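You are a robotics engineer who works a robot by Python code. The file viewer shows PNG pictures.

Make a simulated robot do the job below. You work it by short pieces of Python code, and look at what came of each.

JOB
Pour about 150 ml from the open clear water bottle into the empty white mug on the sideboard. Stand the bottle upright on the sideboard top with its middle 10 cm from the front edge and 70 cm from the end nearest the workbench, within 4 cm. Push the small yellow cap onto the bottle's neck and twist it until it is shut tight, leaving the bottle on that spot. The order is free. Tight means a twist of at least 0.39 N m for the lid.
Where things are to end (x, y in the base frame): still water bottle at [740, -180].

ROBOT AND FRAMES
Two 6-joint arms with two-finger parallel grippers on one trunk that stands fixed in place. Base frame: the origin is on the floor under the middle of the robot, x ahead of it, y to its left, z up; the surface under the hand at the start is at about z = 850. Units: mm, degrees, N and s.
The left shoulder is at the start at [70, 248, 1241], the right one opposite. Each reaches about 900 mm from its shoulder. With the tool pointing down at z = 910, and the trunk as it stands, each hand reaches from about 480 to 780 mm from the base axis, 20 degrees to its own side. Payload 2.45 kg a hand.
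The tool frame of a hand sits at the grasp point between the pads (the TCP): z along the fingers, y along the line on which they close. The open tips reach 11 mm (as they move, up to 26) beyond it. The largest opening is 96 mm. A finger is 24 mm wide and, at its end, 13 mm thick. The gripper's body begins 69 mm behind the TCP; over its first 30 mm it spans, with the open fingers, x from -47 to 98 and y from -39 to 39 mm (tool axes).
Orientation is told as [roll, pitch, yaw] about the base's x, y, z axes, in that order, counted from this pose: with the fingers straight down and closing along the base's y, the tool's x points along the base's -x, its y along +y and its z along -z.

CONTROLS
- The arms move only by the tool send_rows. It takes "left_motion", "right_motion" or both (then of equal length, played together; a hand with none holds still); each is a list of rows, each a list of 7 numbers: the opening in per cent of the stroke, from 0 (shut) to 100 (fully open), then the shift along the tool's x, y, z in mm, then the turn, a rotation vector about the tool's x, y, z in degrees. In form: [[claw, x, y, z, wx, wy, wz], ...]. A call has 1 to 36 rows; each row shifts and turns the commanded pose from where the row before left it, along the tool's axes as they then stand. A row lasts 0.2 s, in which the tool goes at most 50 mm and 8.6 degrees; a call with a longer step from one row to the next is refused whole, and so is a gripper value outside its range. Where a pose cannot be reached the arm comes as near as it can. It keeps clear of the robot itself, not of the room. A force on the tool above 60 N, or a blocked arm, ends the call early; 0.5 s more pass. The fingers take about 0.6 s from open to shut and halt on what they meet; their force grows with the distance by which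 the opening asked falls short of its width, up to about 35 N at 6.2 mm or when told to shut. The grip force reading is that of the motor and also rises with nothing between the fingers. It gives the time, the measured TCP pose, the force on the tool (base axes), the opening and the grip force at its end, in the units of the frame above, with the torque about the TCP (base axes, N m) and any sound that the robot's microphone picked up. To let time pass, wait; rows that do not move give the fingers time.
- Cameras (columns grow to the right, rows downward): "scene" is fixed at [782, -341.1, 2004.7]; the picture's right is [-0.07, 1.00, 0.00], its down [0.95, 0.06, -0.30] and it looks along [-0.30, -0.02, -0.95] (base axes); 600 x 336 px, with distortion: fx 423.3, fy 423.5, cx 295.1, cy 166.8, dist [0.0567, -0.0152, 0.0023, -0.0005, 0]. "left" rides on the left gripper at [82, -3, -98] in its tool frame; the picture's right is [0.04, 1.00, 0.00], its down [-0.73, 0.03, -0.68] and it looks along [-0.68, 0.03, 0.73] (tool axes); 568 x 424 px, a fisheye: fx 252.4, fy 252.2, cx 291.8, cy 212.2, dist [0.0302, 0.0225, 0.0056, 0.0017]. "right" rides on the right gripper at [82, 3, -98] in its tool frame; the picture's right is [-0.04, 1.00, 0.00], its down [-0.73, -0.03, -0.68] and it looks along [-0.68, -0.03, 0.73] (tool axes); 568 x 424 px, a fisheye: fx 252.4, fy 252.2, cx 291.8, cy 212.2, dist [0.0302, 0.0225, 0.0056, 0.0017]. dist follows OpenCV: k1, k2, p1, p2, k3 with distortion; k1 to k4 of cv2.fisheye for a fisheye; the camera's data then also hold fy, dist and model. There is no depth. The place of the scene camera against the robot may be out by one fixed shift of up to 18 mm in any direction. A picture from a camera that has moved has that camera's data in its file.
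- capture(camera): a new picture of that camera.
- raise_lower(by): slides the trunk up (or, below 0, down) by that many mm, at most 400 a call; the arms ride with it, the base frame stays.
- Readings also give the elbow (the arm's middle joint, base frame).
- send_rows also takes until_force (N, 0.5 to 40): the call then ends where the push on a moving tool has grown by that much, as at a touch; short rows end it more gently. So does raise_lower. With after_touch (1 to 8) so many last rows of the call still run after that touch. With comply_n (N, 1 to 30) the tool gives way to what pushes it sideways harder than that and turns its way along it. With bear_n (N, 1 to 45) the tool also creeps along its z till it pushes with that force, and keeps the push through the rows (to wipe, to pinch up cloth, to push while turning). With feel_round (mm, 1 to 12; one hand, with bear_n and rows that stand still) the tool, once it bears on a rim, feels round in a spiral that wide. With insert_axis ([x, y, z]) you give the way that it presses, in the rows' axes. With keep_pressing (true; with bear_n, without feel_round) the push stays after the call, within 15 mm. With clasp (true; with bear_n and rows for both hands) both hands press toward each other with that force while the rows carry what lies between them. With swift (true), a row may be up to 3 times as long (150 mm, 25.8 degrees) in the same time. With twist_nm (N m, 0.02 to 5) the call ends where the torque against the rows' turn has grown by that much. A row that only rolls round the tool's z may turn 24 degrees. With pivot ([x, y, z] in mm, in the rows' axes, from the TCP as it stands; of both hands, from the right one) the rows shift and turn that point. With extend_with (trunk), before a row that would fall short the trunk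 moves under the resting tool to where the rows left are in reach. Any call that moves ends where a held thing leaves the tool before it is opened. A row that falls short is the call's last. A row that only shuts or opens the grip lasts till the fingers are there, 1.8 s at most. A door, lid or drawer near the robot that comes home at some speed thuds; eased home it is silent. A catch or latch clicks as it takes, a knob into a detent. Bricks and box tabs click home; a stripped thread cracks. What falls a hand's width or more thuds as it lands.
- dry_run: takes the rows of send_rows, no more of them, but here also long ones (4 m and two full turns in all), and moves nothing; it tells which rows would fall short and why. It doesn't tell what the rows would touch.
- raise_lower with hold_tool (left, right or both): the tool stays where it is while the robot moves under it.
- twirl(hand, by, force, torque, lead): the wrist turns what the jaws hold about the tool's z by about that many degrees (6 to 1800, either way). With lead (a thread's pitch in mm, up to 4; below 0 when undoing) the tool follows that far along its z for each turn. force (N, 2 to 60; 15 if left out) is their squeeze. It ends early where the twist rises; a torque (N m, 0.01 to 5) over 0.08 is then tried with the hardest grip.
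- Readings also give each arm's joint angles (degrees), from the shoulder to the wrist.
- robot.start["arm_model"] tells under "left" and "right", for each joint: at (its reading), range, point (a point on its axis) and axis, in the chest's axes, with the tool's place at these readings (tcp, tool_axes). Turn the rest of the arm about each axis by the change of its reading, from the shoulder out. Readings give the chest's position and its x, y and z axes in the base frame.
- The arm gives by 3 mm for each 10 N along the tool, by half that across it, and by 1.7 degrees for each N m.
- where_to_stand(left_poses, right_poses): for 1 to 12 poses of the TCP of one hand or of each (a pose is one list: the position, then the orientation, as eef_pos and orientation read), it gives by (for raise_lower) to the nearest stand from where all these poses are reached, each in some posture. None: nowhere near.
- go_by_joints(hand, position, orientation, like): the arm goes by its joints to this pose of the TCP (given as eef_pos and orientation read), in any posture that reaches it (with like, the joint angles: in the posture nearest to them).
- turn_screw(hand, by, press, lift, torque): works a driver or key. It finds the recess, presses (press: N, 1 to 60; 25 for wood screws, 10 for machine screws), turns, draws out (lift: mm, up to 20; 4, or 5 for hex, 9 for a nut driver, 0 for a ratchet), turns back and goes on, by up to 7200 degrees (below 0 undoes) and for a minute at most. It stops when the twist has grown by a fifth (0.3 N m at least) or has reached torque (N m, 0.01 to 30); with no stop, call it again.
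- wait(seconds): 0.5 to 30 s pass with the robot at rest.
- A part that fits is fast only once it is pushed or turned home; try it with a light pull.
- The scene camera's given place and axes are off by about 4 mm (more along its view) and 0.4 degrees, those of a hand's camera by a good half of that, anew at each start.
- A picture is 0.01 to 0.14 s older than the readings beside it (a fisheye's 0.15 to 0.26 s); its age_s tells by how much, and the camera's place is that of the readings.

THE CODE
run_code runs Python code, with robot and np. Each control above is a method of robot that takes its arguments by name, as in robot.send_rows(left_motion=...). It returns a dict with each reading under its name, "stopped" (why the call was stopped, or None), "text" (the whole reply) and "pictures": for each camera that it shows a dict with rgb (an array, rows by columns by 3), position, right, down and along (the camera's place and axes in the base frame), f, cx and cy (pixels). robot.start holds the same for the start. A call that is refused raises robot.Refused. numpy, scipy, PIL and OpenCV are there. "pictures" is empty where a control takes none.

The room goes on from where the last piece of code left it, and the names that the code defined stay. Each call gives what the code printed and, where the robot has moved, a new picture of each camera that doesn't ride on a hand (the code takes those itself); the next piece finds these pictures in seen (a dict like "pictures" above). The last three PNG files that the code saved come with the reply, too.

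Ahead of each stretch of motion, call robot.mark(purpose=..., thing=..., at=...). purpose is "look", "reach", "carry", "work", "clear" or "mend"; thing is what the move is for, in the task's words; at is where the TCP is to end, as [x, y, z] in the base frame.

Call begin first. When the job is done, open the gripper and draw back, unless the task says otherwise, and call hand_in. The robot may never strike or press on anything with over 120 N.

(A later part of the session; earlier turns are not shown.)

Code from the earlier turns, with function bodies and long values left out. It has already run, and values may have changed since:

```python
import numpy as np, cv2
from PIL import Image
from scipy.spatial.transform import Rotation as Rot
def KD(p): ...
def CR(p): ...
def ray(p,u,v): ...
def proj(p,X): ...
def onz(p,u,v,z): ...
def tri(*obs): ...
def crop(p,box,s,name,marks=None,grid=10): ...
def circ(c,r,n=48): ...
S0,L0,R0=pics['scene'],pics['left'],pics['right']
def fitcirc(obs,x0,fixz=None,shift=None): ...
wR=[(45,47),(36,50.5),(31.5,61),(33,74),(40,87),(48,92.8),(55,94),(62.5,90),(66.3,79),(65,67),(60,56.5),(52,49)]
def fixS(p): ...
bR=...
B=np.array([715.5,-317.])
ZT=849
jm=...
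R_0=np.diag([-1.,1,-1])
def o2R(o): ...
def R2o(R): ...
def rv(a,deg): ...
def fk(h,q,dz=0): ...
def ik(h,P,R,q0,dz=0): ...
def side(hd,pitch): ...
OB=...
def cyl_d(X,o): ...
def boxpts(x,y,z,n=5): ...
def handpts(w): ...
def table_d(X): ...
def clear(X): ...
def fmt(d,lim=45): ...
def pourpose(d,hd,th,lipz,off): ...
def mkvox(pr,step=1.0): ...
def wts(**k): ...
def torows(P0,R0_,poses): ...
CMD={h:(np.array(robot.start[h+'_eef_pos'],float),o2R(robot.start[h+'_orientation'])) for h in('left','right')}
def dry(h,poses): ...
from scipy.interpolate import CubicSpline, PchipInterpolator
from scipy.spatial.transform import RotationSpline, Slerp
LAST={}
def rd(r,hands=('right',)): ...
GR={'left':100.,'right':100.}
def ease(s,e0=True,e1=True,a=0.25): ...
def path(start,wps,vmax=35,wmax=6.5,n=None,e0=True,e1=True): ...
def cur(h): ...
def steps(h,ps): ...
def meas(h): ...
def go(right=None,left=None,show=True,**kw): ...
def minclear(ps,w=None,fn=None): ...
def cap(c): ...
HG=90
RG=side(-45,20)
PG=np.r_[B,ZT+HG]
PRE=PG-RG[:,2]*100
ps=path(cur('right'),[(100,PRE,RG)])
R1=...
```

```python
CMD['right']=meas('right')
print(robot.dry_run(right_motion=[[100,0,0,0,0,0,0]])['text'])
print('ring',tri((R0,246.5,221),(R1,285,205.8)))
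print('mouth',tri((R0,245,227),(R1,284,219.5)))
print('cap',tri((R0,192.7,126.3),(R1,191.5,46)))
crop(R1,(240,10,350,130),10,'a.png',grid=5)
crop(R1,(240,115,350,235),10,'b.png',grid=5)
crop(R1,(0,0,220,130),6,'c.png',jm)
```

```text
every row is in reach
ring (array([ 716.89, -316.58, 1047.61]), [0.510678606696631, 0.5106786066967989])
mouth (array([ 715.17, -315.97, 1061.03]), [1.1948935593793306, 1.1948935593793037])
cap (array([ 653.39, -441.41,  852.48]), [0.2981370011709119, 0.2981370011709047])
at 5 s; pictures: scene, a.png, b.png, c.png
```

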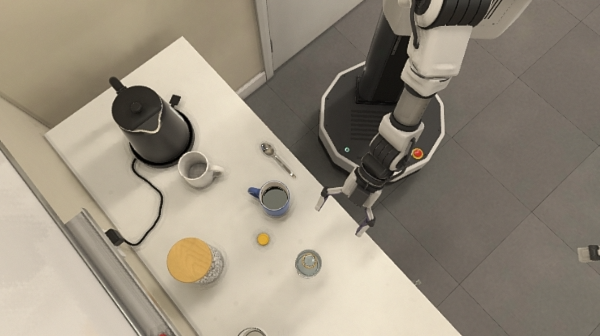

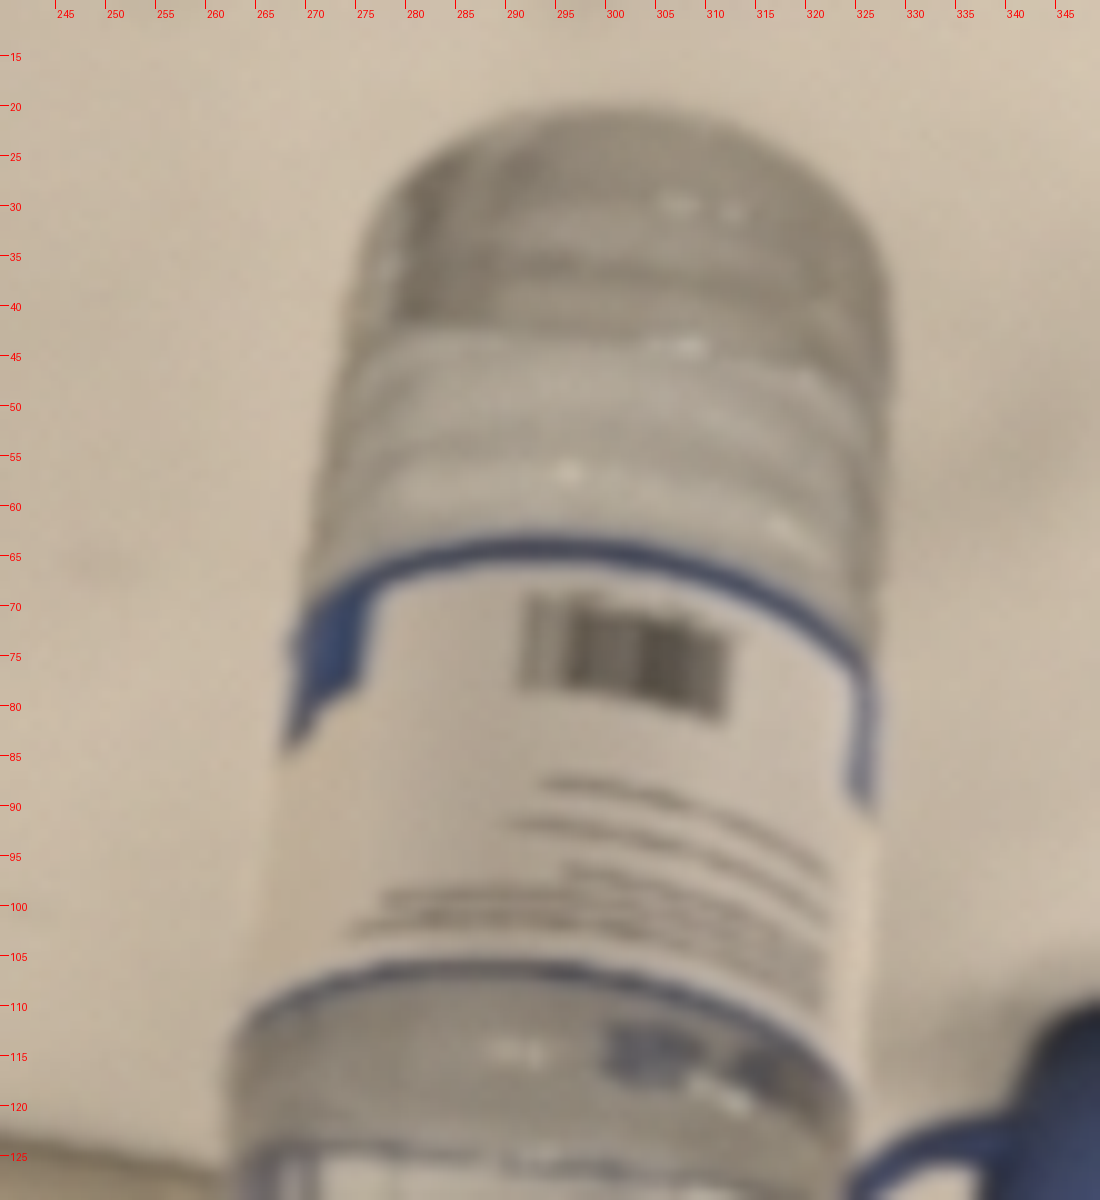

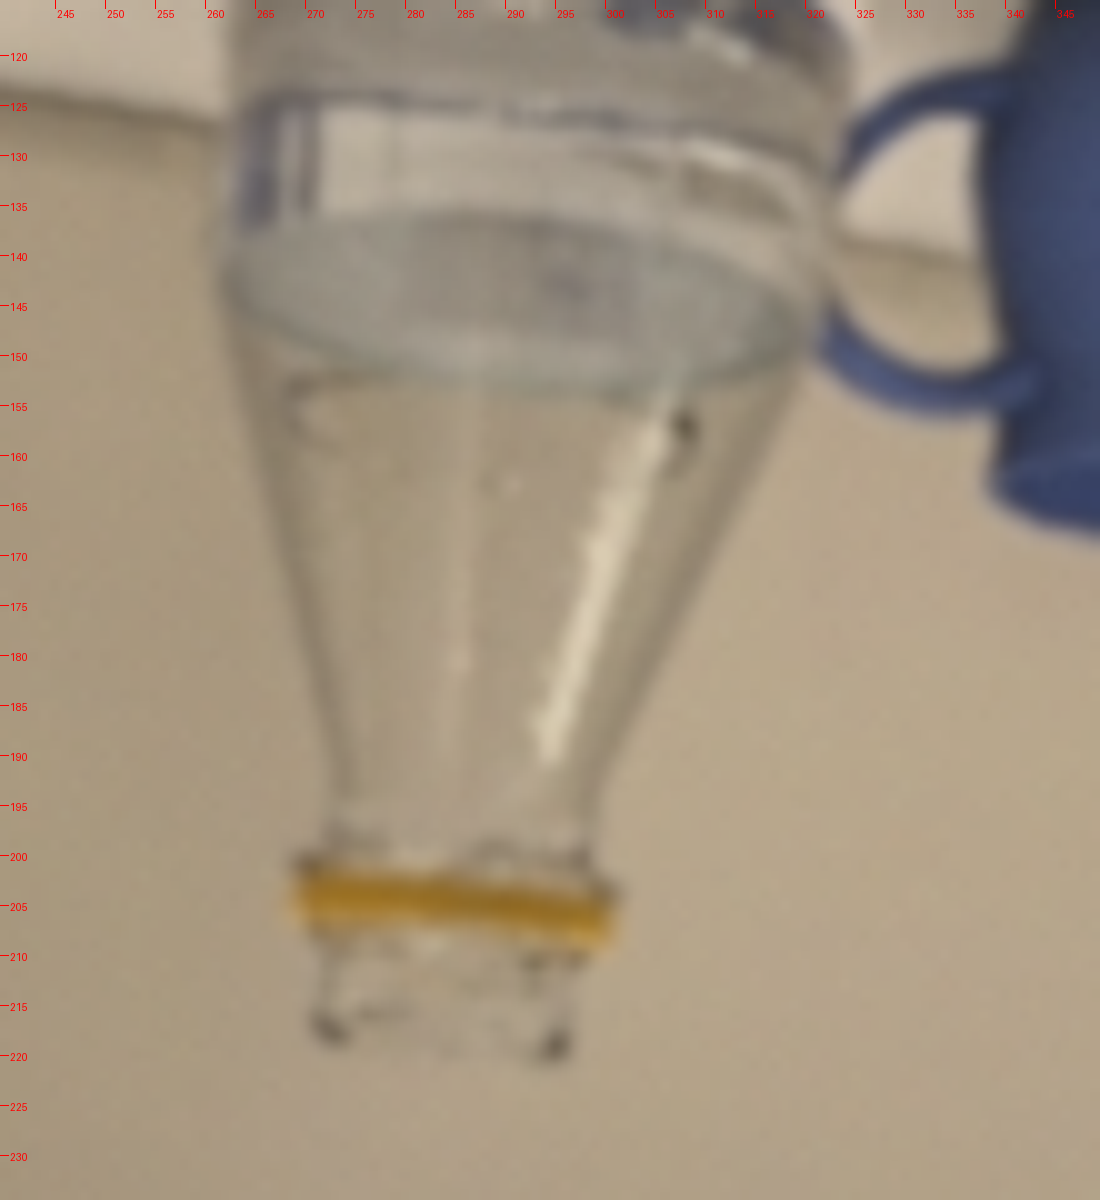

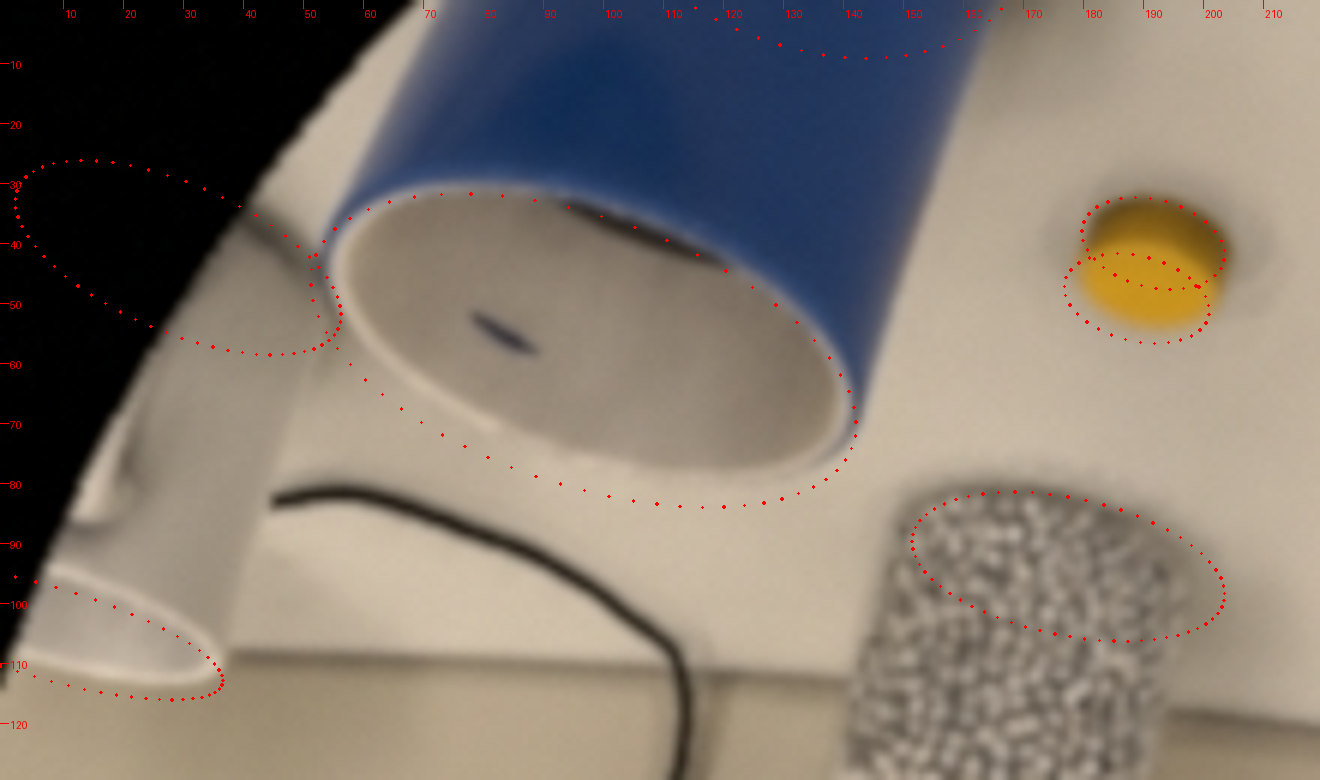

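```python
def raydist(p,u,v,c):
    d=ray(p,u,v);o=np.array(p['position']);t=((c-o[:2])@d[:2])/(d[:2]@d[:2]);X=o+t*d
    return X[2],float(np.cross(np.r_[d[:2],0]/np.linalg.norm(d[:2]),np.r_[X[:2]-c,0])[2])
Lf=[(274.2,40),(271.5,55),(268.6,72),(266,90),(262.3,115),(261.2,135),(261.5,144),(263.5,155),(266.3,168),(269.5,181),(272.3,193),(268.5,204),(271.3,213),(270.6,217)]
Rt_=[(329,45),(328.2,60),(327.2,80),(326.3,100),(325,122),(322.5,138),(320.5,150),(315.5,161),(309.5,173),(303.8,184),(299.5,195),(301,206),(297.2,214),(296.5,219)]
for c in (np.array([716,-316.5]),):
    for a,b in zip(Lf,Rt_):
        z1,r1=raydist(R1,*a,c);z2,r2=raydist(R1,*b,c); print(round(z1-ZT),round(r1,1),round(z2-ZT),round(r2,1))
print('water',fitcirc([(R1,[(262,143),(270,138),(288,135.5),(305,138),(319,146),(315,152),(298,153.8),(280,151.5),(268,148)]),(R0,[(233,190),(238,181),(250,178),(263,182),(271,193),(266,203),(254,207),(241,204)])],[716,-316,985,31]))
print('label lo',[onz(R1,295,63,z) for z in (905,910)],'hi',[onz(R1,290,107,z) for z in (955,960)])
bR1=[(55,43),(59,35.5),(70,31),(85,30.5),(105,35),(125,45),(137,57),(141,67),(137,75),(122,79),(105,78),(85,72),(68,62),(58,52)]
wR1=[(8,94.5),(20,98.5),(31,105),(36,110.5),(33,113.5),(20,113.3),(6,110)]
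print('blue',fitcirc([(R0,bR),(R1,bR1)],[550,-400,945,40]))
print('white',fitcirc([(R0,wR),(R1,wR1)],[480,-630,945,40]))
print('captop',fitcirc([(R1,[(179.3,46),(183,41),(192,40),(200,44),(202.5,49),(198,53),(191,54),(183,51)]),(R0,[(185,126),(187,120.5),(192,118.7),(198,121),(200.5,127),(198,132),(193,134),(187.5,131.5)])],[650,-437,860,15]))
```

```text
7 -31.0 6 33.7
30 -31.4 29 33.6
54 -31.7 57 33.6
77 -31.6 82 33.9
107 -31.8 109 33.9
130 -30.2 127 32.5
139 -28.8 140 31.3
150 -25.5 151 27.1
163 -21.3 164 22.1
176 -16.7 176 17.4
187 -12.8 187 14.2
199 -15.4 198 16.6
207 -11.9 206 13.6
211 -12.2 211 13.3
water (array([ 718.61, -317.11,  985.08,   29.18]), np.float64(0.8316393161392083))
label lo [array([ 690.33, -304.34,  905.  ]), array([ 684.57, -300.61,  910.  ])] hi [array([ 692.67, -306.1 ,  955.  ]), array([ 684.2, -300.6,  960. ])]
blue (array([ 548.26, -415.03,  940.36,   38.48]), np.float64(0.6912365046729666))
white (array([ 479.04, -634.12,  942.08,   39.26]), np.float64(0.8041812940151777))
captop (array([ 652.12, -440.1 ,  855.81,   15.5 ]), np.float64(0.5759571606656111))
at 5 s; pictures: none, as the robot has not moved
```

```python
B=np.array([716.5,-316.]); ZT=848; HB=212; RL=12
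MUG=np.array([479.5,-631.5])
OB.update({'white':(*MUG,41.5,945),'whandle':(482,-568,14,936),'blue':(548,-413,41,945),'bhandle':(534,-468,16,937),'jar':(728,-594,55,1025),'cap':(650,-439,16,862),'bottle':(*B,33,1061)})
prof=[(0,28),(8,32.7),(30,32.7),(50,32.7),(70,32.7),(90,32.7),(110,32.7),(128,31.5),(140,30),(150,26.3),(163,21.7),(176,17),(187,13.5),(196,16.5),(200,16),(212,12.8)]
BP=np.vstack([circ([0,0,h],r,24) for h,r in prof])
def jpath(h,ps,q=None):
    q=np.array(LAST[h+'_joint angles'] if q is None else q,float); out=[]
    for g,P,R in ps:
        q,e=ik(h,P,R,q); out.append(np.r_[q,e])
    return np.array(out)
for hd in (-25,-32,-40):
  for pt in (20,):
    R=side(hd,pt);P=np.r_[B,ZT+HG]
    w=[(100,P-R[:,2]*70,R),(100,P,R)]
    ps=path(cur('right'),w); J=jpath('right',ps)
    print(hd,pt,steps('right',ps),fmt(minclear(ps),60),dry('right',ps)); print(J.min(0).round(),J.max(0).round(),J[-1].round())
    for hp in (-10,-15,-20,-30):
        R2=side(hp,pt);P2=np.array([736,-178,ZT+HG])
        w2=w+[(60,P+[0,0,30],R),(60,P2+[0,0,30],R2),(60,P2,R2),(100,P2-R2[:,2]*60,R2)]
        print('   place',hp,jpath('right',w2)[-2:].round().tolist(),dry('right',w2))
```

```text
-25 20 (9, np.float64(28.4), np.float64(6.4)) blue:40 bottle:15 table:19 right hand would fall short: row 3, 4, 5 (row 3: joint 6 at its end (1 is at the shoulder); short by 15.0 mm and 5.0 degrees; another posture of the arm reaches the last pose; with extend_with the robot looks for a place from which the rows are in reach)
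[ 105.  -17.    0.   92. -150.  -66.  158.    0.] [ 134.   -2.    0.  115. -121.  -26.  181.    0.] [ 105.   -2.    0.   92. -150.  -58.  174.    0.]
   place -10 [[104.0, -14.0, 0.0, 88.0, -154.0, -54.0, 176.0, 0.0], [110.0, -19.0, 0.0, 102.0, -152.0, -61.0, 183.0, 0.0]] right hand would fall short: row 1, 2, 4, 5, 6 (row 1: joint 6 at its end (1 is at the shoulder); short by 59.0 mm and 15.0 degrees; another posture of the arm reaches the last pose; with extend_with the robot looks for a place from which the rows are in reach)
   place -15 [[104.0, -16.0, 0.0, 86.0, -145.0, -54.0, 173.0, 0.0], [110.0, -22.0, 0.0, 100.0, -144.0, -59.0, 181.0, 0.0]] right hand would fall short: row 1, 2, 4, 6 (row 1: joint 6 at its end (1 is at the shoulder); short by 59.0 mm and 15.0 degrees; another posture of the arm reaches the last pose; with extend_with the robot looks for a place from which the rows are in reach)
   place -20 [[103.0, -18.0, 0.0, 84.0, -137.0, -53.0, 170.0, 0.0], [110.0, -25.0, 0.0, 97.0, -135.0, -56.0, 178.0, 0.0]] right hand would fall short: row 1, 2, 6 (row 1: joint 6 at its end (1 is at the shoulder); short by 59.0 mm and 15.0 degrees; the last pose is in reach with the trunk moved by 50.0 mm; with extend_with the robot looks for a place from which the rows are in reach)
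   place -30 [[102.0, -21.0, 0.0, 78.0, -120.0, -53.0, 161.0, 0.0], [108.0, -28.0, 0.0, 89.0, -116.0, -54.0, 168.0, 0.0]] right hand would fall short: row 1, 2, 6 (row 1: joint 6 at its end (1 is at the shoulder); short by 59.0 mm and 15.0 degrees; no clear posture reaches the last pose from here; it does with the tool turned by [17.0, 15.0, 20.0] degrees about the base axes; with extend_with the robot looks for a place from which the rows are in reach)
-32 20 (9, np.float64(28.0), np.float64(6.3)) blue:52 bottle:15 table:19 right hand would fall short: row 3, 4, 5 (row 3: joint 6 at its end (1 is at the shoulder); short by 6.0 mm and 2.0 degrees; another posture of the arm reaches the last pose; with extend_with the robot looks for a place from which the rows are in reach)
[ 104.  -18.    0.   89. -139.  -63.  157.    0.] [ 133.   -5.    0.  113. -119.  -26.  179.    0.] [ 104.   -5.    0.   89. -139.  -57.  170.    0.]
   place -10 [[104.0, -14.0, 0.0, 88.0, -154.0, -54.0, 176.0, 0.0], [110.0, -19.0, 0.0, 102.0, -152.0, -61.0, 183.0, 0.0]] right hand would fall short: row 1, 2, 4, 5, 6 (row 1: joint 6 at its end (1 is at the shoulder); short by 44.0 mm and 11.0 degrees; another posture of the arm reaches the last pose; with extend_with the robot looks for a place from which the rows are in reach)
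   place -15 [[104.0, -16.0, 0.0, 86.0, -145.0, -54.0, 173.0, 0.0], [110.0, -22.0, 0.0, 100.0, -144.0, -59.0, 181.0, 0.0]] right hand would fall short: row 1, 2, 4, 6 (row 1: joint 6 at its end (1 is at the shoulder); short by 44.0 mm and 11.0 degrees; another posture of the arm reaches the last pose; with extend_with the robot looks for a place from which the rows are in reach)
   place -20 [[103.0, -18.0, 0.0, 84.0, -137.0, -53.0, 170.0, 0.0], [110.0, -25.0, 0.0, 97.0, -135.0, -56.0, 178.0, 0.0]] right hand would fall short: row 1, 2, 6 (row 1: joint 6 at its end (1 is at the shoulder); short by 44.0 mm and 11.0 degrees; the last pose is in reach with the trunk moved by 50.0 mm; with extend_with the robot looks for a place from which the rows are in reach)
   place -30 [[102.0, -21.0, 0.0, 78.0, -120.0, -53.0, 161.0, 0.0], [108.0, -28.0, 0.0, 89.0, -116.0, -54.0, 168.0, 0.0]] right hand would fall short: row 1, 2, 6 (row 1: joint 6 at its end (1 is at the shoulder); short by 44.0 mm and 11.0 degrees; no clear posture reaches the last pose from here; it does with the tool turned by [17.0, 15.0, 20.0] degrees about the base axes; with extend_with the robot looks for a place from which the rows are in reach)
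-40 20 (9, np.float64(29.4), np.float64(6.6)) bottle:15 table:19 right hand would fall short: row 1, 2, 3, 4 (row 1: the arm would meet the robot's body; short by 8.0 mm and 2.0 degrees; another posture of the arm reaches the last pose; with extend_with the robot looks for a place from which the rows are in reach)
[ 103.  -19.    0.   84. -126.  -60.  155.    0.] [ 133.   -7.    0.  113. -116.  -26.  173.    0.] [ 103.   -7.    0.   84. -126.  -57.  165.    0.]
   place -10 [[104.0, -14.0, 0.0, 88.0, -154.0, -54.0, 176.0, 0.0], [110.0, -19.0, 0.0, 102.0, -152.0, -61.0, 183.0, 0.0]] right hand would fall short: row 4, 5, 6 (row 4: joint 6 at its end (1 is at the shoulder); short by 46.0 mm and 10.0 degrees; another posture of the arm reaches the last pose; with extend_with the robot looks for a place from which the rows are in reach)
   place -15 [[104.0, -16.0, 0.0, 86.0, -145.0, -54.0, 173.0, 0.0], [110.0, -22.0, 0.0, 100.0, -144.0, -59.0, 181.0, 0.0]] right hand would fall short: row 4, 6 (row 4: joint 6 at its end (1 is at the shoulder); short by 11.0 mm and 2.0 degrees; another posture of the arm reaches the last pose; with extend_with the robot looks for a place from which the rows are in reach)
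   place -20 [[103.0, -18.0, 0.0, 84.0, -137.0, -53.0, 170.0, 0.0], [110.0, -25.0, 0.0, 97.0, -135.0, -56.0, 178.0, 0.0]] right hand would fall short: row 6 (row 6: joint 6 at its end (1 is at the shoulder); short by 37.0 mm and 0.0 degrees; the last pose is in reach with the trunk moved by 50.0 mm; with extend_with the robot looks for a place from which the rows are in reach)
   place -30 [[102.0, -21.0, 0.0, 78.0, -120.0, -53.0, 161.0, 0.0], [108.0, -28.0, 0.0, 89.0, -116.0, -54.0, 168.0, 0.0]] right hand would fall short: row 6 (row 6: joint 2 at its end (1 is at the shoulder); short by 38.0 mm and 0.0 degrees; no clear posture reaches the last pose from here; it does with the tool turned by [17.0, 15.0, 20.0] degrees about the base axes; with extend_with the robot looks for a place from which the rows are in reach)
at 5 s; pictures: scene
```

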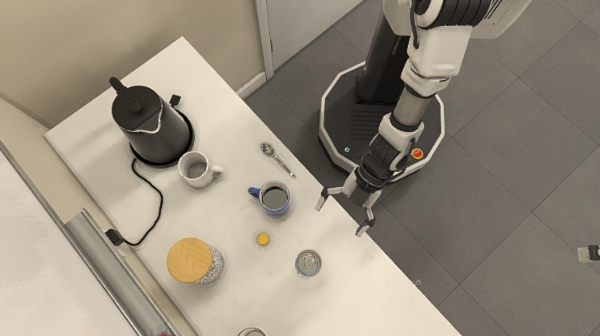

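```python
def jlin(h,qa,qb,n=25,g=100):
    return [(g,*fk(h,np.array(qa)+(np.array(qb)-np.array(qa))*s)[:2]) for s in np.linspace(0,1,n)]
qa=np.array(LAST['right_joint angles'])
for hd in (-25,-32):
  for pt,back in ((15,75),(18,75),(18,90)):
    R=side(hd,pt);P=np.r_[B,ZT+92]; Pp=P-R[:,2]*back
    qb,e=ik('right',Pp,R,[110,-10,0,100,30,55,0])
    ps=jlin('right',qa,qb); print(hd,pt,back,qb.round(),fmt(minclear(ps),80), fmt(minclear([(100,P,R)]),60))
for g,P,R in ps[::3]: print(P.round(),R2o(R).round(),fmt(minclear([(g,P,R)]),90))
```

```text
-25 15 75 [108.  -9.   0. 107.  33.  73.   2.] blue:41 bottle:20 table:30 blue:49 bottle:15 table:11
-25 18 75 [110.  -8.   0. 107.  32.  69.   1.] blue:42 bottle:20 table:40 blue:49 bottle:15 table:17
-25 18 90 [111. -10.   0. 110.  33.  70.   3.] blue:42 bottle:34 table:44 blue:49 bottle:15 table:17
-32 15 75 [107. -13.   0. 103.  45.  69.  -0.] blue:53 bottle:19 table:30 blue:55 bottle:15 table:11
-32 18 75 [109. -13.   0. 104.  45.  65.  -1.] blue:53 bottle:20 table:40 blue:55 bottle:15 table:17
-32 18 90 [111. -15.   0. 106.  46.  66.   1.] blue:56 bottle:34 table:46 blue:55 bottle:15 table:17
[ 611. -250. 1058.] [ -9. -44. -22.] bottle:78
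[ 578. -228. 1005.] [ -6. -30. -24.] 
[ 561. -190.  968.] [  2. -20. -26.] 
[ 565. -151.  947.] [ 12. -16. -26.] table:70
[ 589. -127.  940.] [ 23. -20. -29.] table:55
[ 623. -128.  942.] [ 31. -29. -34.] table:47
[ 651. -156.  949.] [ 34. -43. -41.] bottle:84 table:57
[ 662. -208.  958.] [ 29. -58. -46.] bottle:38 table:52
[ 644. -271.  968.] [  0. -72. -32.] blue:56 bottle:48 table:46
at 5 s; pictures: none, as the robot has not moved
```

```python
HG=92; PITCH=18; HD0=-27
RG=side(HD0,PITCH);PG=np.r_[B,ZT+HG]; PRE=PG-RG[:,2]*100
qb,e=ik('right',PRE,RG,[110,-10,0,100,30,55,0]); print(qb,fmt(minclear(jlin('right',qa,qb)),80))
robot.mark(purpose='reach',thing='open clear water bottle',at=[float(v) for v in PG])
r=robot.go_by_joints(hand='right',position=[float(v) for v in PRE],orientation=[float(v) for v in R2o(RG)],like=[float(v) for v in qb])
CMD['right']=(PRE,RG); rd(r)
R2=cap('right'); Image.fromarray(R2['rgb']).resize((1420,1060),Image.LANCZOS).save('a.png')
```

```text
[111.34 -12.69   0.   111.09  37.52  69.34   3.97] blue:48 bottle:43 table:45
t=9.0 stopped=None chest=[5.6, 0.4, 1240.3]
 right: P=[631.3, -272.5, 970.9] o=[0.3, -71.9, -26.9] F=[0.3, 0.8, 0.6] T=[-0.03, 0.01, -0.02] w=95.9 gf=0.1 q=[111.8, -12.9, 0.0, 112.3, 37.4, 70.0, 4.8]
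   cmd [ 631.8 -272.8  970.9] [ -0. -72. -27.]
at 9 s; pictures: scene, a.png
```

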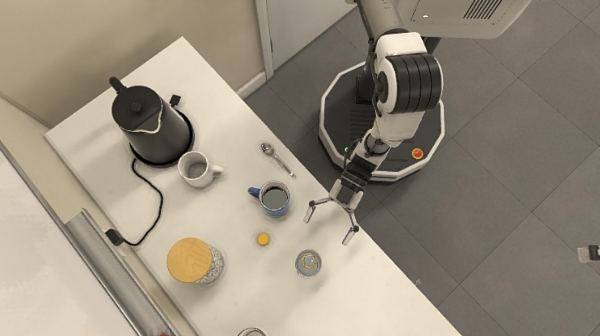

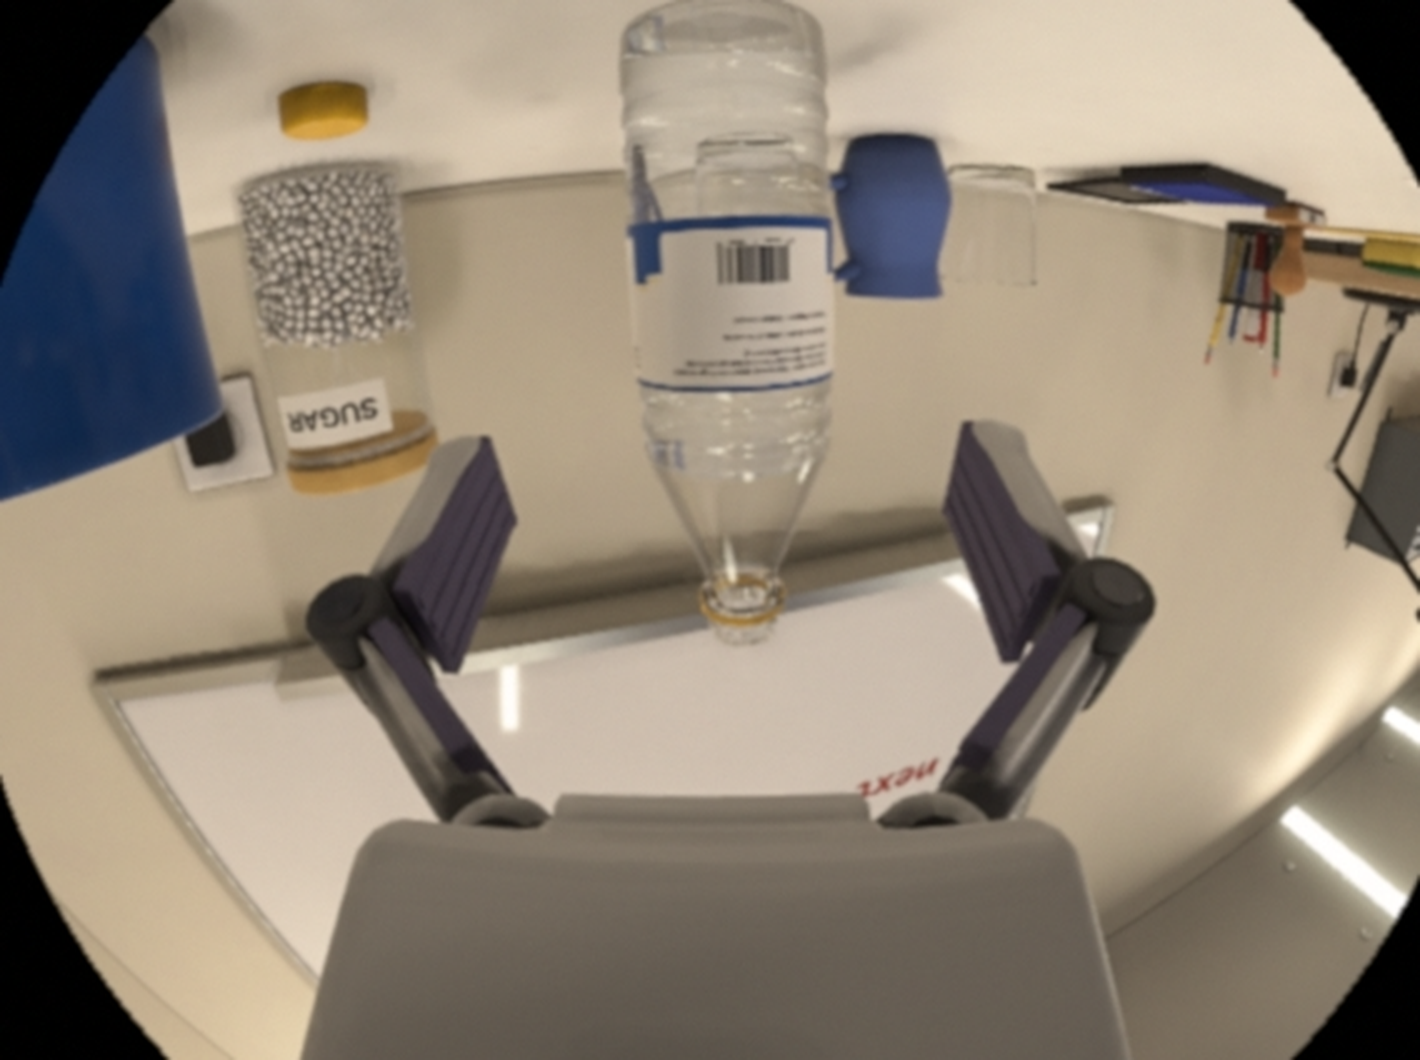

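```python
mk=[(circ([*B,ZT+h],r,40),'red') for (h,r) in prof if h in(0,8,50,110,140,176,200,212)]+[(circ([650,-439,z],r,30),'red') for z,r in [(848,15.5),(860,15.5)]]
crop(R2,(235,0,355,135),9,'a.png',mk,grid=5)
crop(R2,(235,135,355,270),9,'b.png',mk,grid=5)
crop(R2,(95,15,165,70),14,'c.png',mk,grid=5)
print('ring',tri((R0,246.5,221),(R1,285,205.8),(R2,297,240.5)))
print('barcode',tri((R1,291.3,78.3),(R2,286.7,112.7)),tri((R1,312,81.7),(R2,315.5,112.3)))
```

```text
ring (array([ 714.95, -315.71, 1048.85]), [0.8453822324559633, 1.2207088342442185, 0.7810753447694361])
barcode (array([ 683.52, -302.88,  928.48]), [0.5864554664735803, 0.5864554664736631]) (array([ 695.44, -286.64,  928.94]), [0.47212678710736106, 0.472126787107262])
at 9 s; pictures: a.png, b.png, c.png
```

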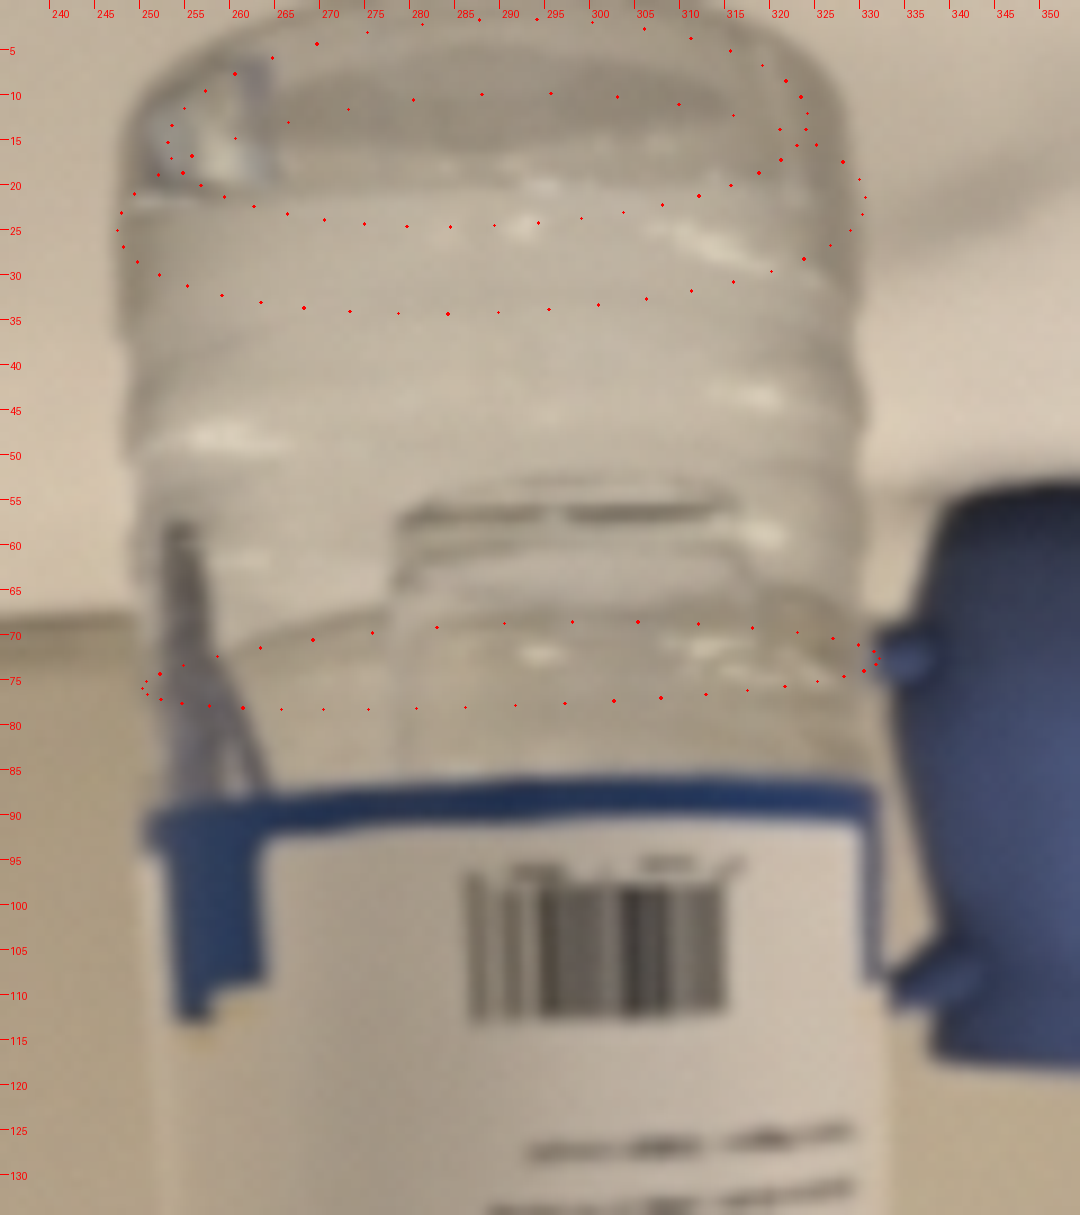

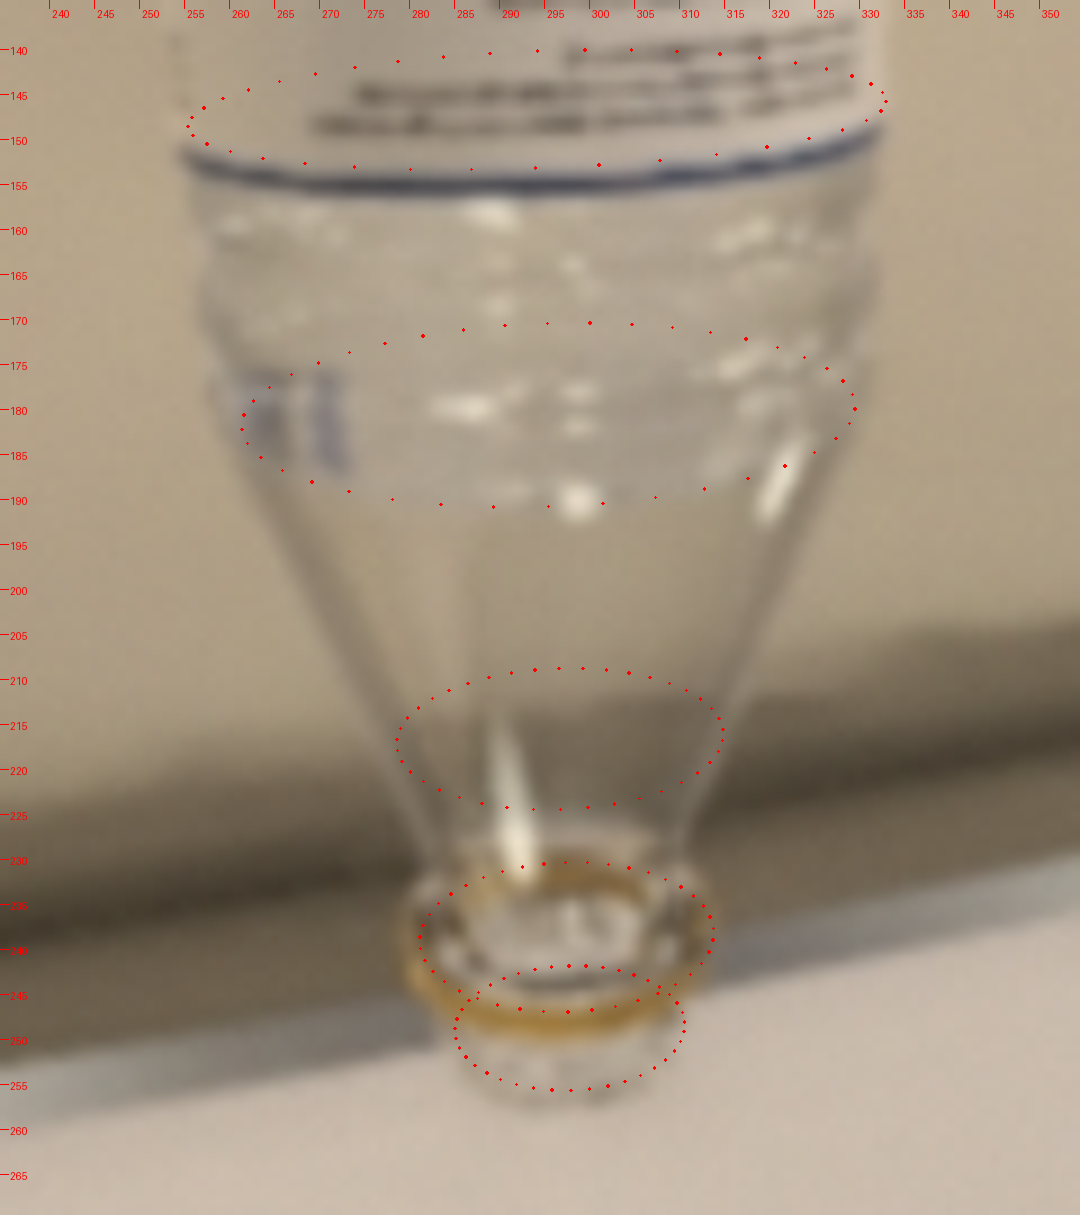

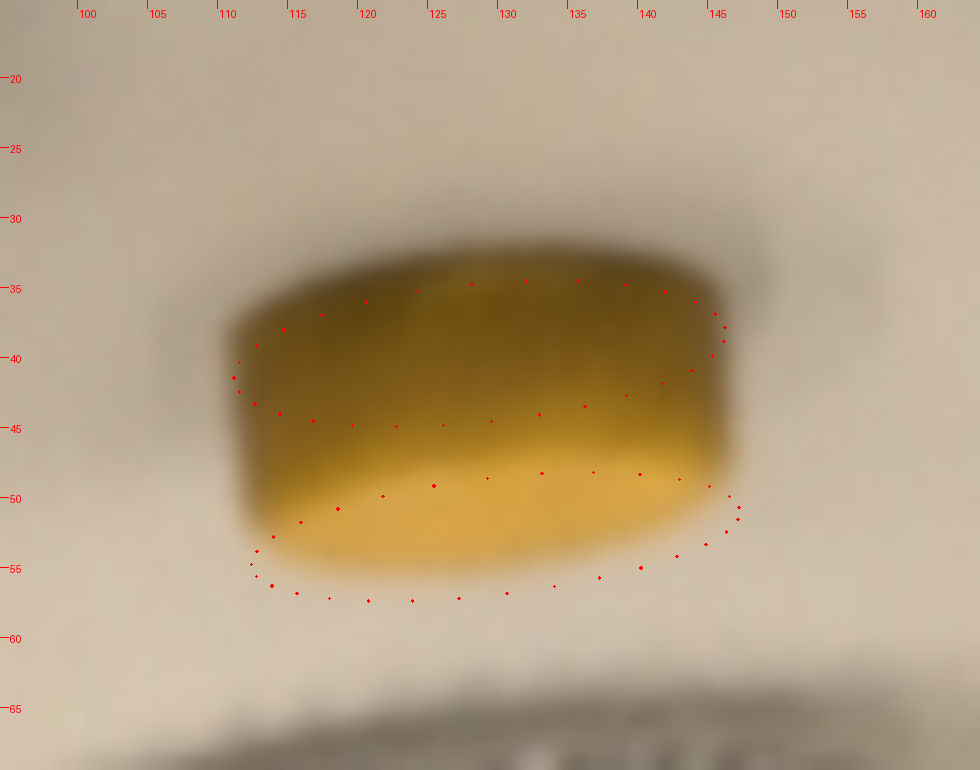

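```python
B=np.array([715.,-315.5]); ZT=847; HB=214; HG=91; PG=np.r_[B,ZT+HG]
MUG=np.array([479.5,-632.]); OB.pop('bottle',None)
prof=[(0,28),(8,32.7),(30,32.7),(50,32.7),(70,32.7),(90,32.7),(113,32.7),(130,31.7),(142,30),(152,26.5),(165,21.7),(178,17),(189,13.5),(198,16.5),(202,16),(214,12.8)]
BP=np.vstack([circ([0,0,h],r,24) for h,r in prof])
BT=(BP-[0,0,HG])@RG      # bottle points in the tool frame
AXT=RG.T@np.array([0,0,1.])
D=34; HDP=-116; GB=63.5
def tiltR(th,hd,d=D):
    ph=np.radians(d+180); f=np.array([np.cos(ph),np.sin(ph),0]); return rv(np.cross([0,0,1],f),th)@side(hd,PITCH)
def pp(th,lz,off=12,hd=HDP): P,R,_,_=pourpose(D,hd,th,lz,off); return (GB,P,R)
def report(ps,q=None):
    J=jpath('right',ps,q)
    for (g,P,R),j in zip(ps,J):
        print(P.round(),'tilt %.0f'%np.degrees(np.arccos(np.clip((R@AXT)[2],-1,1))),j.round().astype(int),'|',fmt(minclear([(g,P,R)],w=65),40),'| b',fmt(minclear([(g,P,R)],fn=BT),40))
    return J
W=[(GB,PG+[-2,-4,40],side(-29,PITCH)),(GB,np.array([675,-410,1025.]),tiltR(3,-62)),(GB,np.array([618,-505,1015.]),tiltR(26,-98)),pp(52,1028,16,-112),pp(68,982)]
carry=path((GB,PG,RG),W,vmax=22,wmax=4.5,n=36)
J=report(carry)
J2=report([pp(74,970),pp(78,966),pp(82,965),pp(86,965)],J[-1][:7])
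TG=np.array([735,-177.]); RP=side(-12,PITCH); PT=np.r_[TG,ZT+HG]
print(dry('right',[(100,PG,RG)]+carry[1::3]+[pp(68,982),pp(78,966),pp(87,965)]+carry[::-1][:27:3]+[(GB,PT+[0,0,40],RP),(GB,PT,RP),(100,PT-RP[:,2]*70,RP)]))
```

```text
[ 715. -316.  942.] tilt 0 [104  -3   0  91  33  61  -7   0] | table:20 | b table:4
[ 715. -316.  950.] tilt 0 [105  -3   0  92  33  60  -7   0] | table:28 | b table:12
[ 714. -317.  962.] tilt 0 [107  -3   0  93  34  60  -7   0] |  | b table:24
[ 713. -319.  974.] tilt 0 [109  -4   0  95  35  60  -8   0] |  | b table:36
[ 712. -322.  983.] tilt 0 [110  -4   0  95  37  59  -8   0] |  | b 
[ 709. -328.  992.] tilt 0 [111  -4   0  96  40  59  -9   0] |  | b 
[ 705. -338. 1000.] tilt 0 [112  -4   0  96  44  59 -11   0] |  | b 
[ 701. -350. 1008.] tilt 0 [113  -4   0  96  48  59 -12   0] |  | b 
[ 695. -364. 1015.] tilt 1 [114  -3   0  95  54  59 -14   0] |  | b 
[ 689. -379. 1020.] tilt 1 [114  -3   0  94  59  60 -16   0] |  | b 
[ 683. -393. 1023.] tilt 2 [114  -2   0  93  64  61 -18   0] |  | b 
[ 677. -405. 1025.] tilt 3 [114  -2   0  91  70  61 -20   0] |  | b 
[ 672. -416. 1025.] tilt 4 [113  -1   0  89  74  62 -21   0] |  | b 
[ 667. -426. 1025.] tilt 5 [113   0   0  87  79  63 -22   0] |  | b 
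[ 661. -436. 1024.] tilt 7 [113   1   0  85  82  64 -22   0] |  | b 
[ 655. -446. 1024.] tilt 9 [113   2   0  84  86  64 -22   0] |  | b 
[ 650. -455. 1023.] tilt 11 [113   3   0  83  88  64 -22   0] |  | b 
[ 644. -464. 1022.] tilt 13 [113   4   0  82  91  64 -21   0] | blue:39 | b 
[ 638. -474. 1021.] tilt 16 [113   5   0  82  93  64 -20   0] | blue:38 | b 
[ 632. -483. 1019.] tilt 18 [114   7   0  82  95  63 -19   0] | blue:37 | b 
[ 626. -492. 1018.] tilt 21 [115   8   0  82  96  62 -18   0] | blue:37 | b 
[ 621. -501. 1016.] tilt 24 [115  10   0  82  97  60 -17   0] | blue:37 jar:39 | b 
[ 615. -510. 1013.] tilt 28 [116  12   0  83  98  59 -15   0] | blue:37 jar:37 | b 
[ 608. -521. 1008.] tilt 31 [117  14   0  84  98  57 -14   0] | blue:36 jar:35 | b 
[ 601. -532. 1000.] tilt 35 [118  17   0  84  98  54 -12   0] | blue:33 jar:35 | b jar:37
[ 593. -543.  991.] tilt 38 [118  20   0  85  97  52 -10   0] | blue:30 bhandle:36 jar:36 | b jar:35
[ 587. -553.  981.] tilt 42 [119  23   0  86  96  49  -8   0] | blue:28 bhandle:31 jar:36 | b jar:32
[ 582. -560.  972.] tilt 46 [119  25   0  87  95  46  -5   0] | blue:28 bhandle:29 jar:37 | b jar:31
[ 580. -564.  964.] tilt 50 [120  27   0  88  94  43  -3   0] | blue:30 bhandle:28 jar:39 | b white:35 jar:30 table:37
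[ 579. -565.  959.] tilt 54 [120  29   0  88  93  40  -1   0] | blue:33 bhandle:26 | b white:28 jar:28 table:36
[ 580. -564.  955.] tilt 58 [121  31   0  89  92  37   1   0] | blue:36 bhandle:25 | b white:24 whandle:40 jar:27 table:36
[ 582. -564.  952.] tilt 61 [121  32   0  89  90  34   3   0] | blue:39 bhandle:24 | b white:20 whandle:37 jar:25 table:36
[ 584. -562.  950.] tilt 64 [122  33   0  90  89  32   4   0] | bhandle:23 | b white:19 whandle:35 jar:24 table:37
[ 585. -561.  948.] tilt 66 [122  33   0  90  89  30   5   0] | blue:40 bhandle:23 | b white:17 whandle:35 jar:23 table:38
[ 587. -560.  947.] tilt 67 [122  34   0  90  88  29   6   0] | blue:38 bhandle:22 jar:40 | b white:16 whandle:34 jar:23 table:38
[ 588. -559.  947.] tilt 68 [122  34   0  90  88  29   7   0] | blue:38 bhandle:22 jar:39 | b white:15 whandle:34 jar:22 table:39
[ 590. -557.  948.] tilt 74 [123  37   0  92  80  25  15   0] | blue:37 bhandle:22 | b white:11 whandle:33 jar:21
[ 591. -557.  952.] tilt 78 [125  39   0  94  73  23  21   0] | blue:39 bhandle:23 | b white:10 whandle:33 jar:21
[ 592. -556.  960.] tilt 82 [127  41   0  95  67  21  26   0] | bhandle:26 | b white:11 whandle:34 jar:20
[ 592. -556.  968.] tilt 86 [129  44   0  97  60  20  32   0] | bhandle:32 | b white:14 whandle:36 jar:20
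every row is in reach
at 9 s; pictures: scene
```

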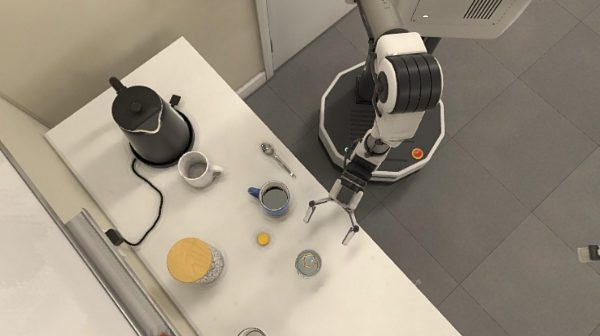

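```python
r=robot.wait(seconds=3); F0=np.array(r['right_contact_force']); T0=np.array(r['right_ft_torque']); print(F0,T0)
robot.mark(purpose='reach',thing='open clear water bottle',at=[float(v) for v in PG])
ps=path(cur('right'),[(100,PG+(PRE-PG)*0.35,RG),(92,PG,RG)],vmax=22)
ps+=[(80,PG,RG),(71,PG,RG),(GB,PG,RG)]
print(steps('right',ps))
go(right=ps)
R3=cap('right'); Image.fromarray(R3['rgb']).resize((1420,1060),Image.LANCZOS).save('a.png')
```

```text
[ 0.4 -0.2 -0.7] [-0.03 -0.04  0.  ]
(10, np.float64(16.6), np.float64(0.0))
t=15.4 stopped=None chest=[6.5, 0.9, 1240.3]
 right: P=[714.3, -316.2, 938.3] o=[-0.5, -71.8, -26.7] F=[0.2, -0.8, 0.2] T=[-0.06, 0.01, 0.01] w=61.8 gf=0.9 q=[104.4, -3.3, 0.0, 92.6, 32.8, 61.6, -6.0]
   cmd [ 715.  -315.5  938. ] [ -0. -72. -27.] ["right joints allow a turn about the tool's z of: [170.0, -160.0]"]
at 15 s; pictures: scene, a.png
```

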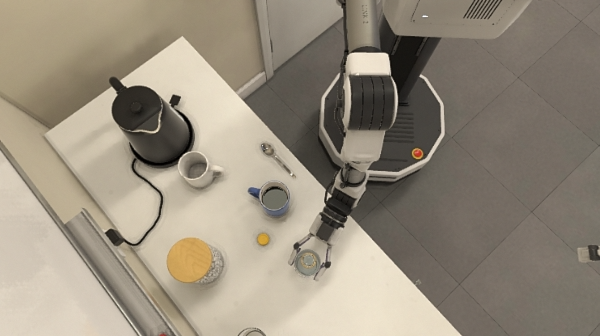

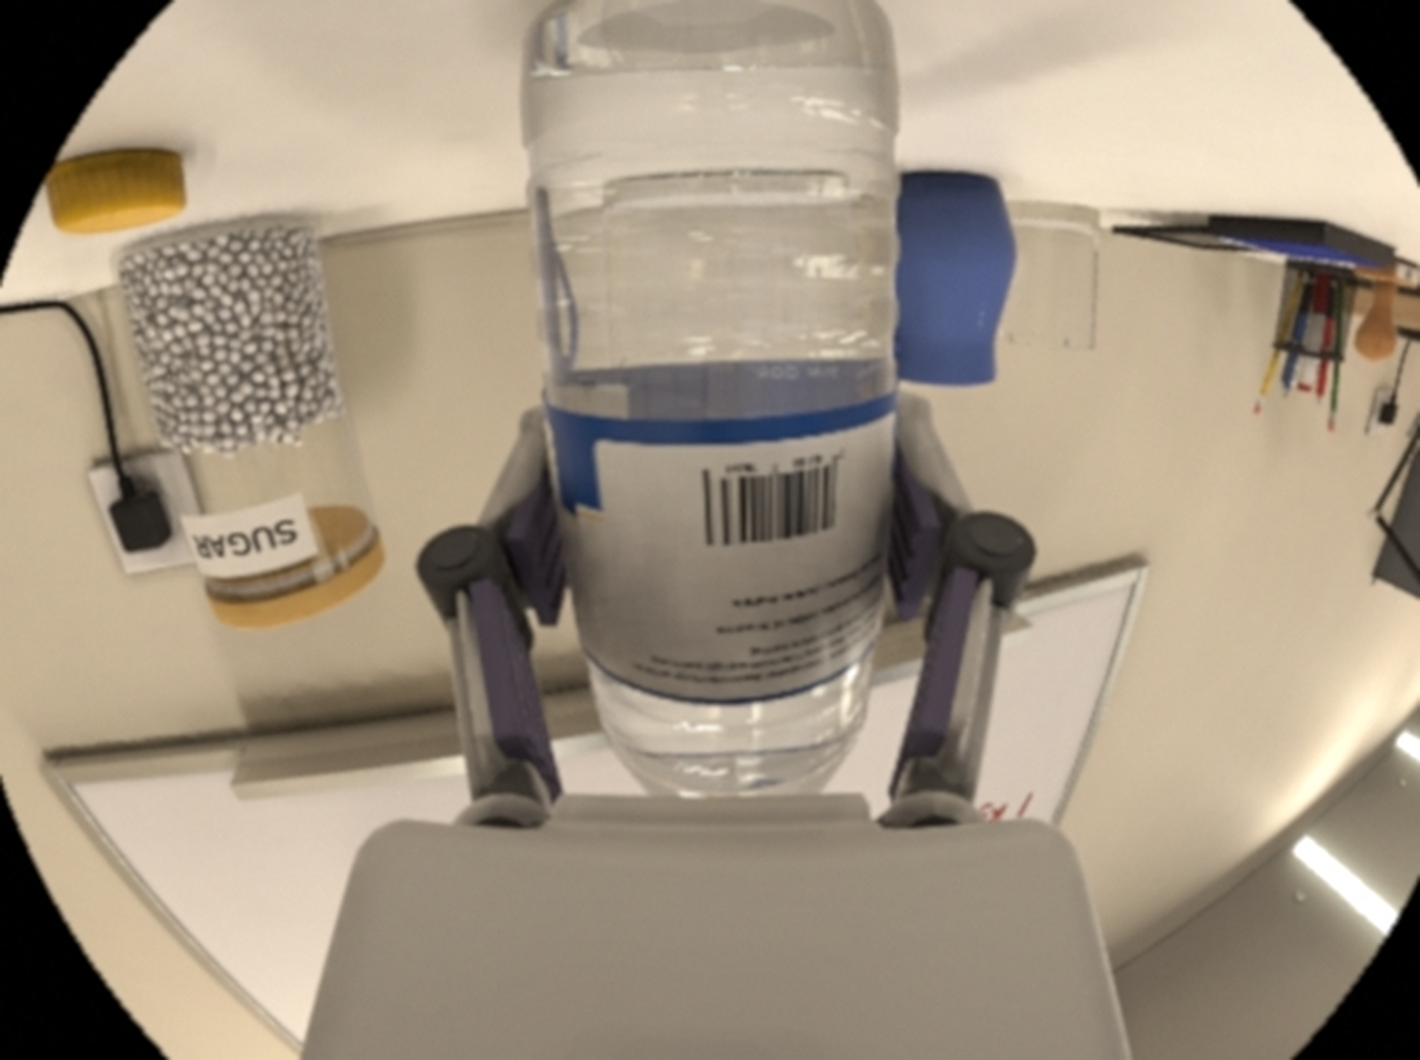

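```python
for i in range(4):
    r=robot.wait(seconds=1); print(r['t'],r['right_contact_force'],r['right_ft_torque'],r['right_grip_width'],r['right_grasp_force'])
print(r['text'])
R3=cap('right')
crop(R3,(150,130,430,330),5,'a.png')
```

```text
16.4 [0.2, -1.8, 0.4] [-0.06, -0.05, -0.03] 61.8 0.8
17.4 [-0.6, -1.7, 1.2] [-0.03, 0.01, -0.01] 61.8 0.4
18.4 [-1.6, -1.5, -0.6] [-0.04, 0.04, -0.02] 61.8 0.7
19.4 [0.3, -0.2, 0.2] [-0.06, 0.0, 0.01] 61.8 1.1
t: 19.4
left_eef_pos: [679.2, 247.7, 1187.0]
left_orientation: [0.0, -0.1, 0.0]
left_contact_force: [-0.2, 0.0, -0.1]
left_mean force: [-0.24, 0.06, -0.13]
left_ft_torque: [-0.02, 0.01, -0.04]
left_grip_width: 95.8
left_grasp_force: 0.1
left_joint angles: [132.3, 0.0, 0.0, 61.4, 0.0, -70.6, 0.0]
left_elbow: [368.7, 250.6, 1469.7]
right_eef_pos: [714.3, -316.0, 938.2]
right_orientation: [-0.8, -71.8, -26.4]
right_contact_force: [0.3, -0.2, 0.2]
right_mean force: [-0.31, -1.31, 0.45]
right_ft_torque: [-0.06, 0.0, 0.01]
right_grip_width: 61.8
right_grasp_force: 1.1
right_joint angles: [104.4, -3.3, 0.0, 92.6, 32.8, 61.6, -6.1]
right_elbow: [440.0, -227.9, 1302.6]
trunk travel left (down, up): [-725.0, 115.0]
chest position: [6.4, 0.8, 1240.3]
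chest axes: [[1.0, 0.0, -0.0048], [0.0, 1.0, 0.0001], [0.0048, -0.0001, 1.0]]
at 19 s; pictures: scene, a.png
```

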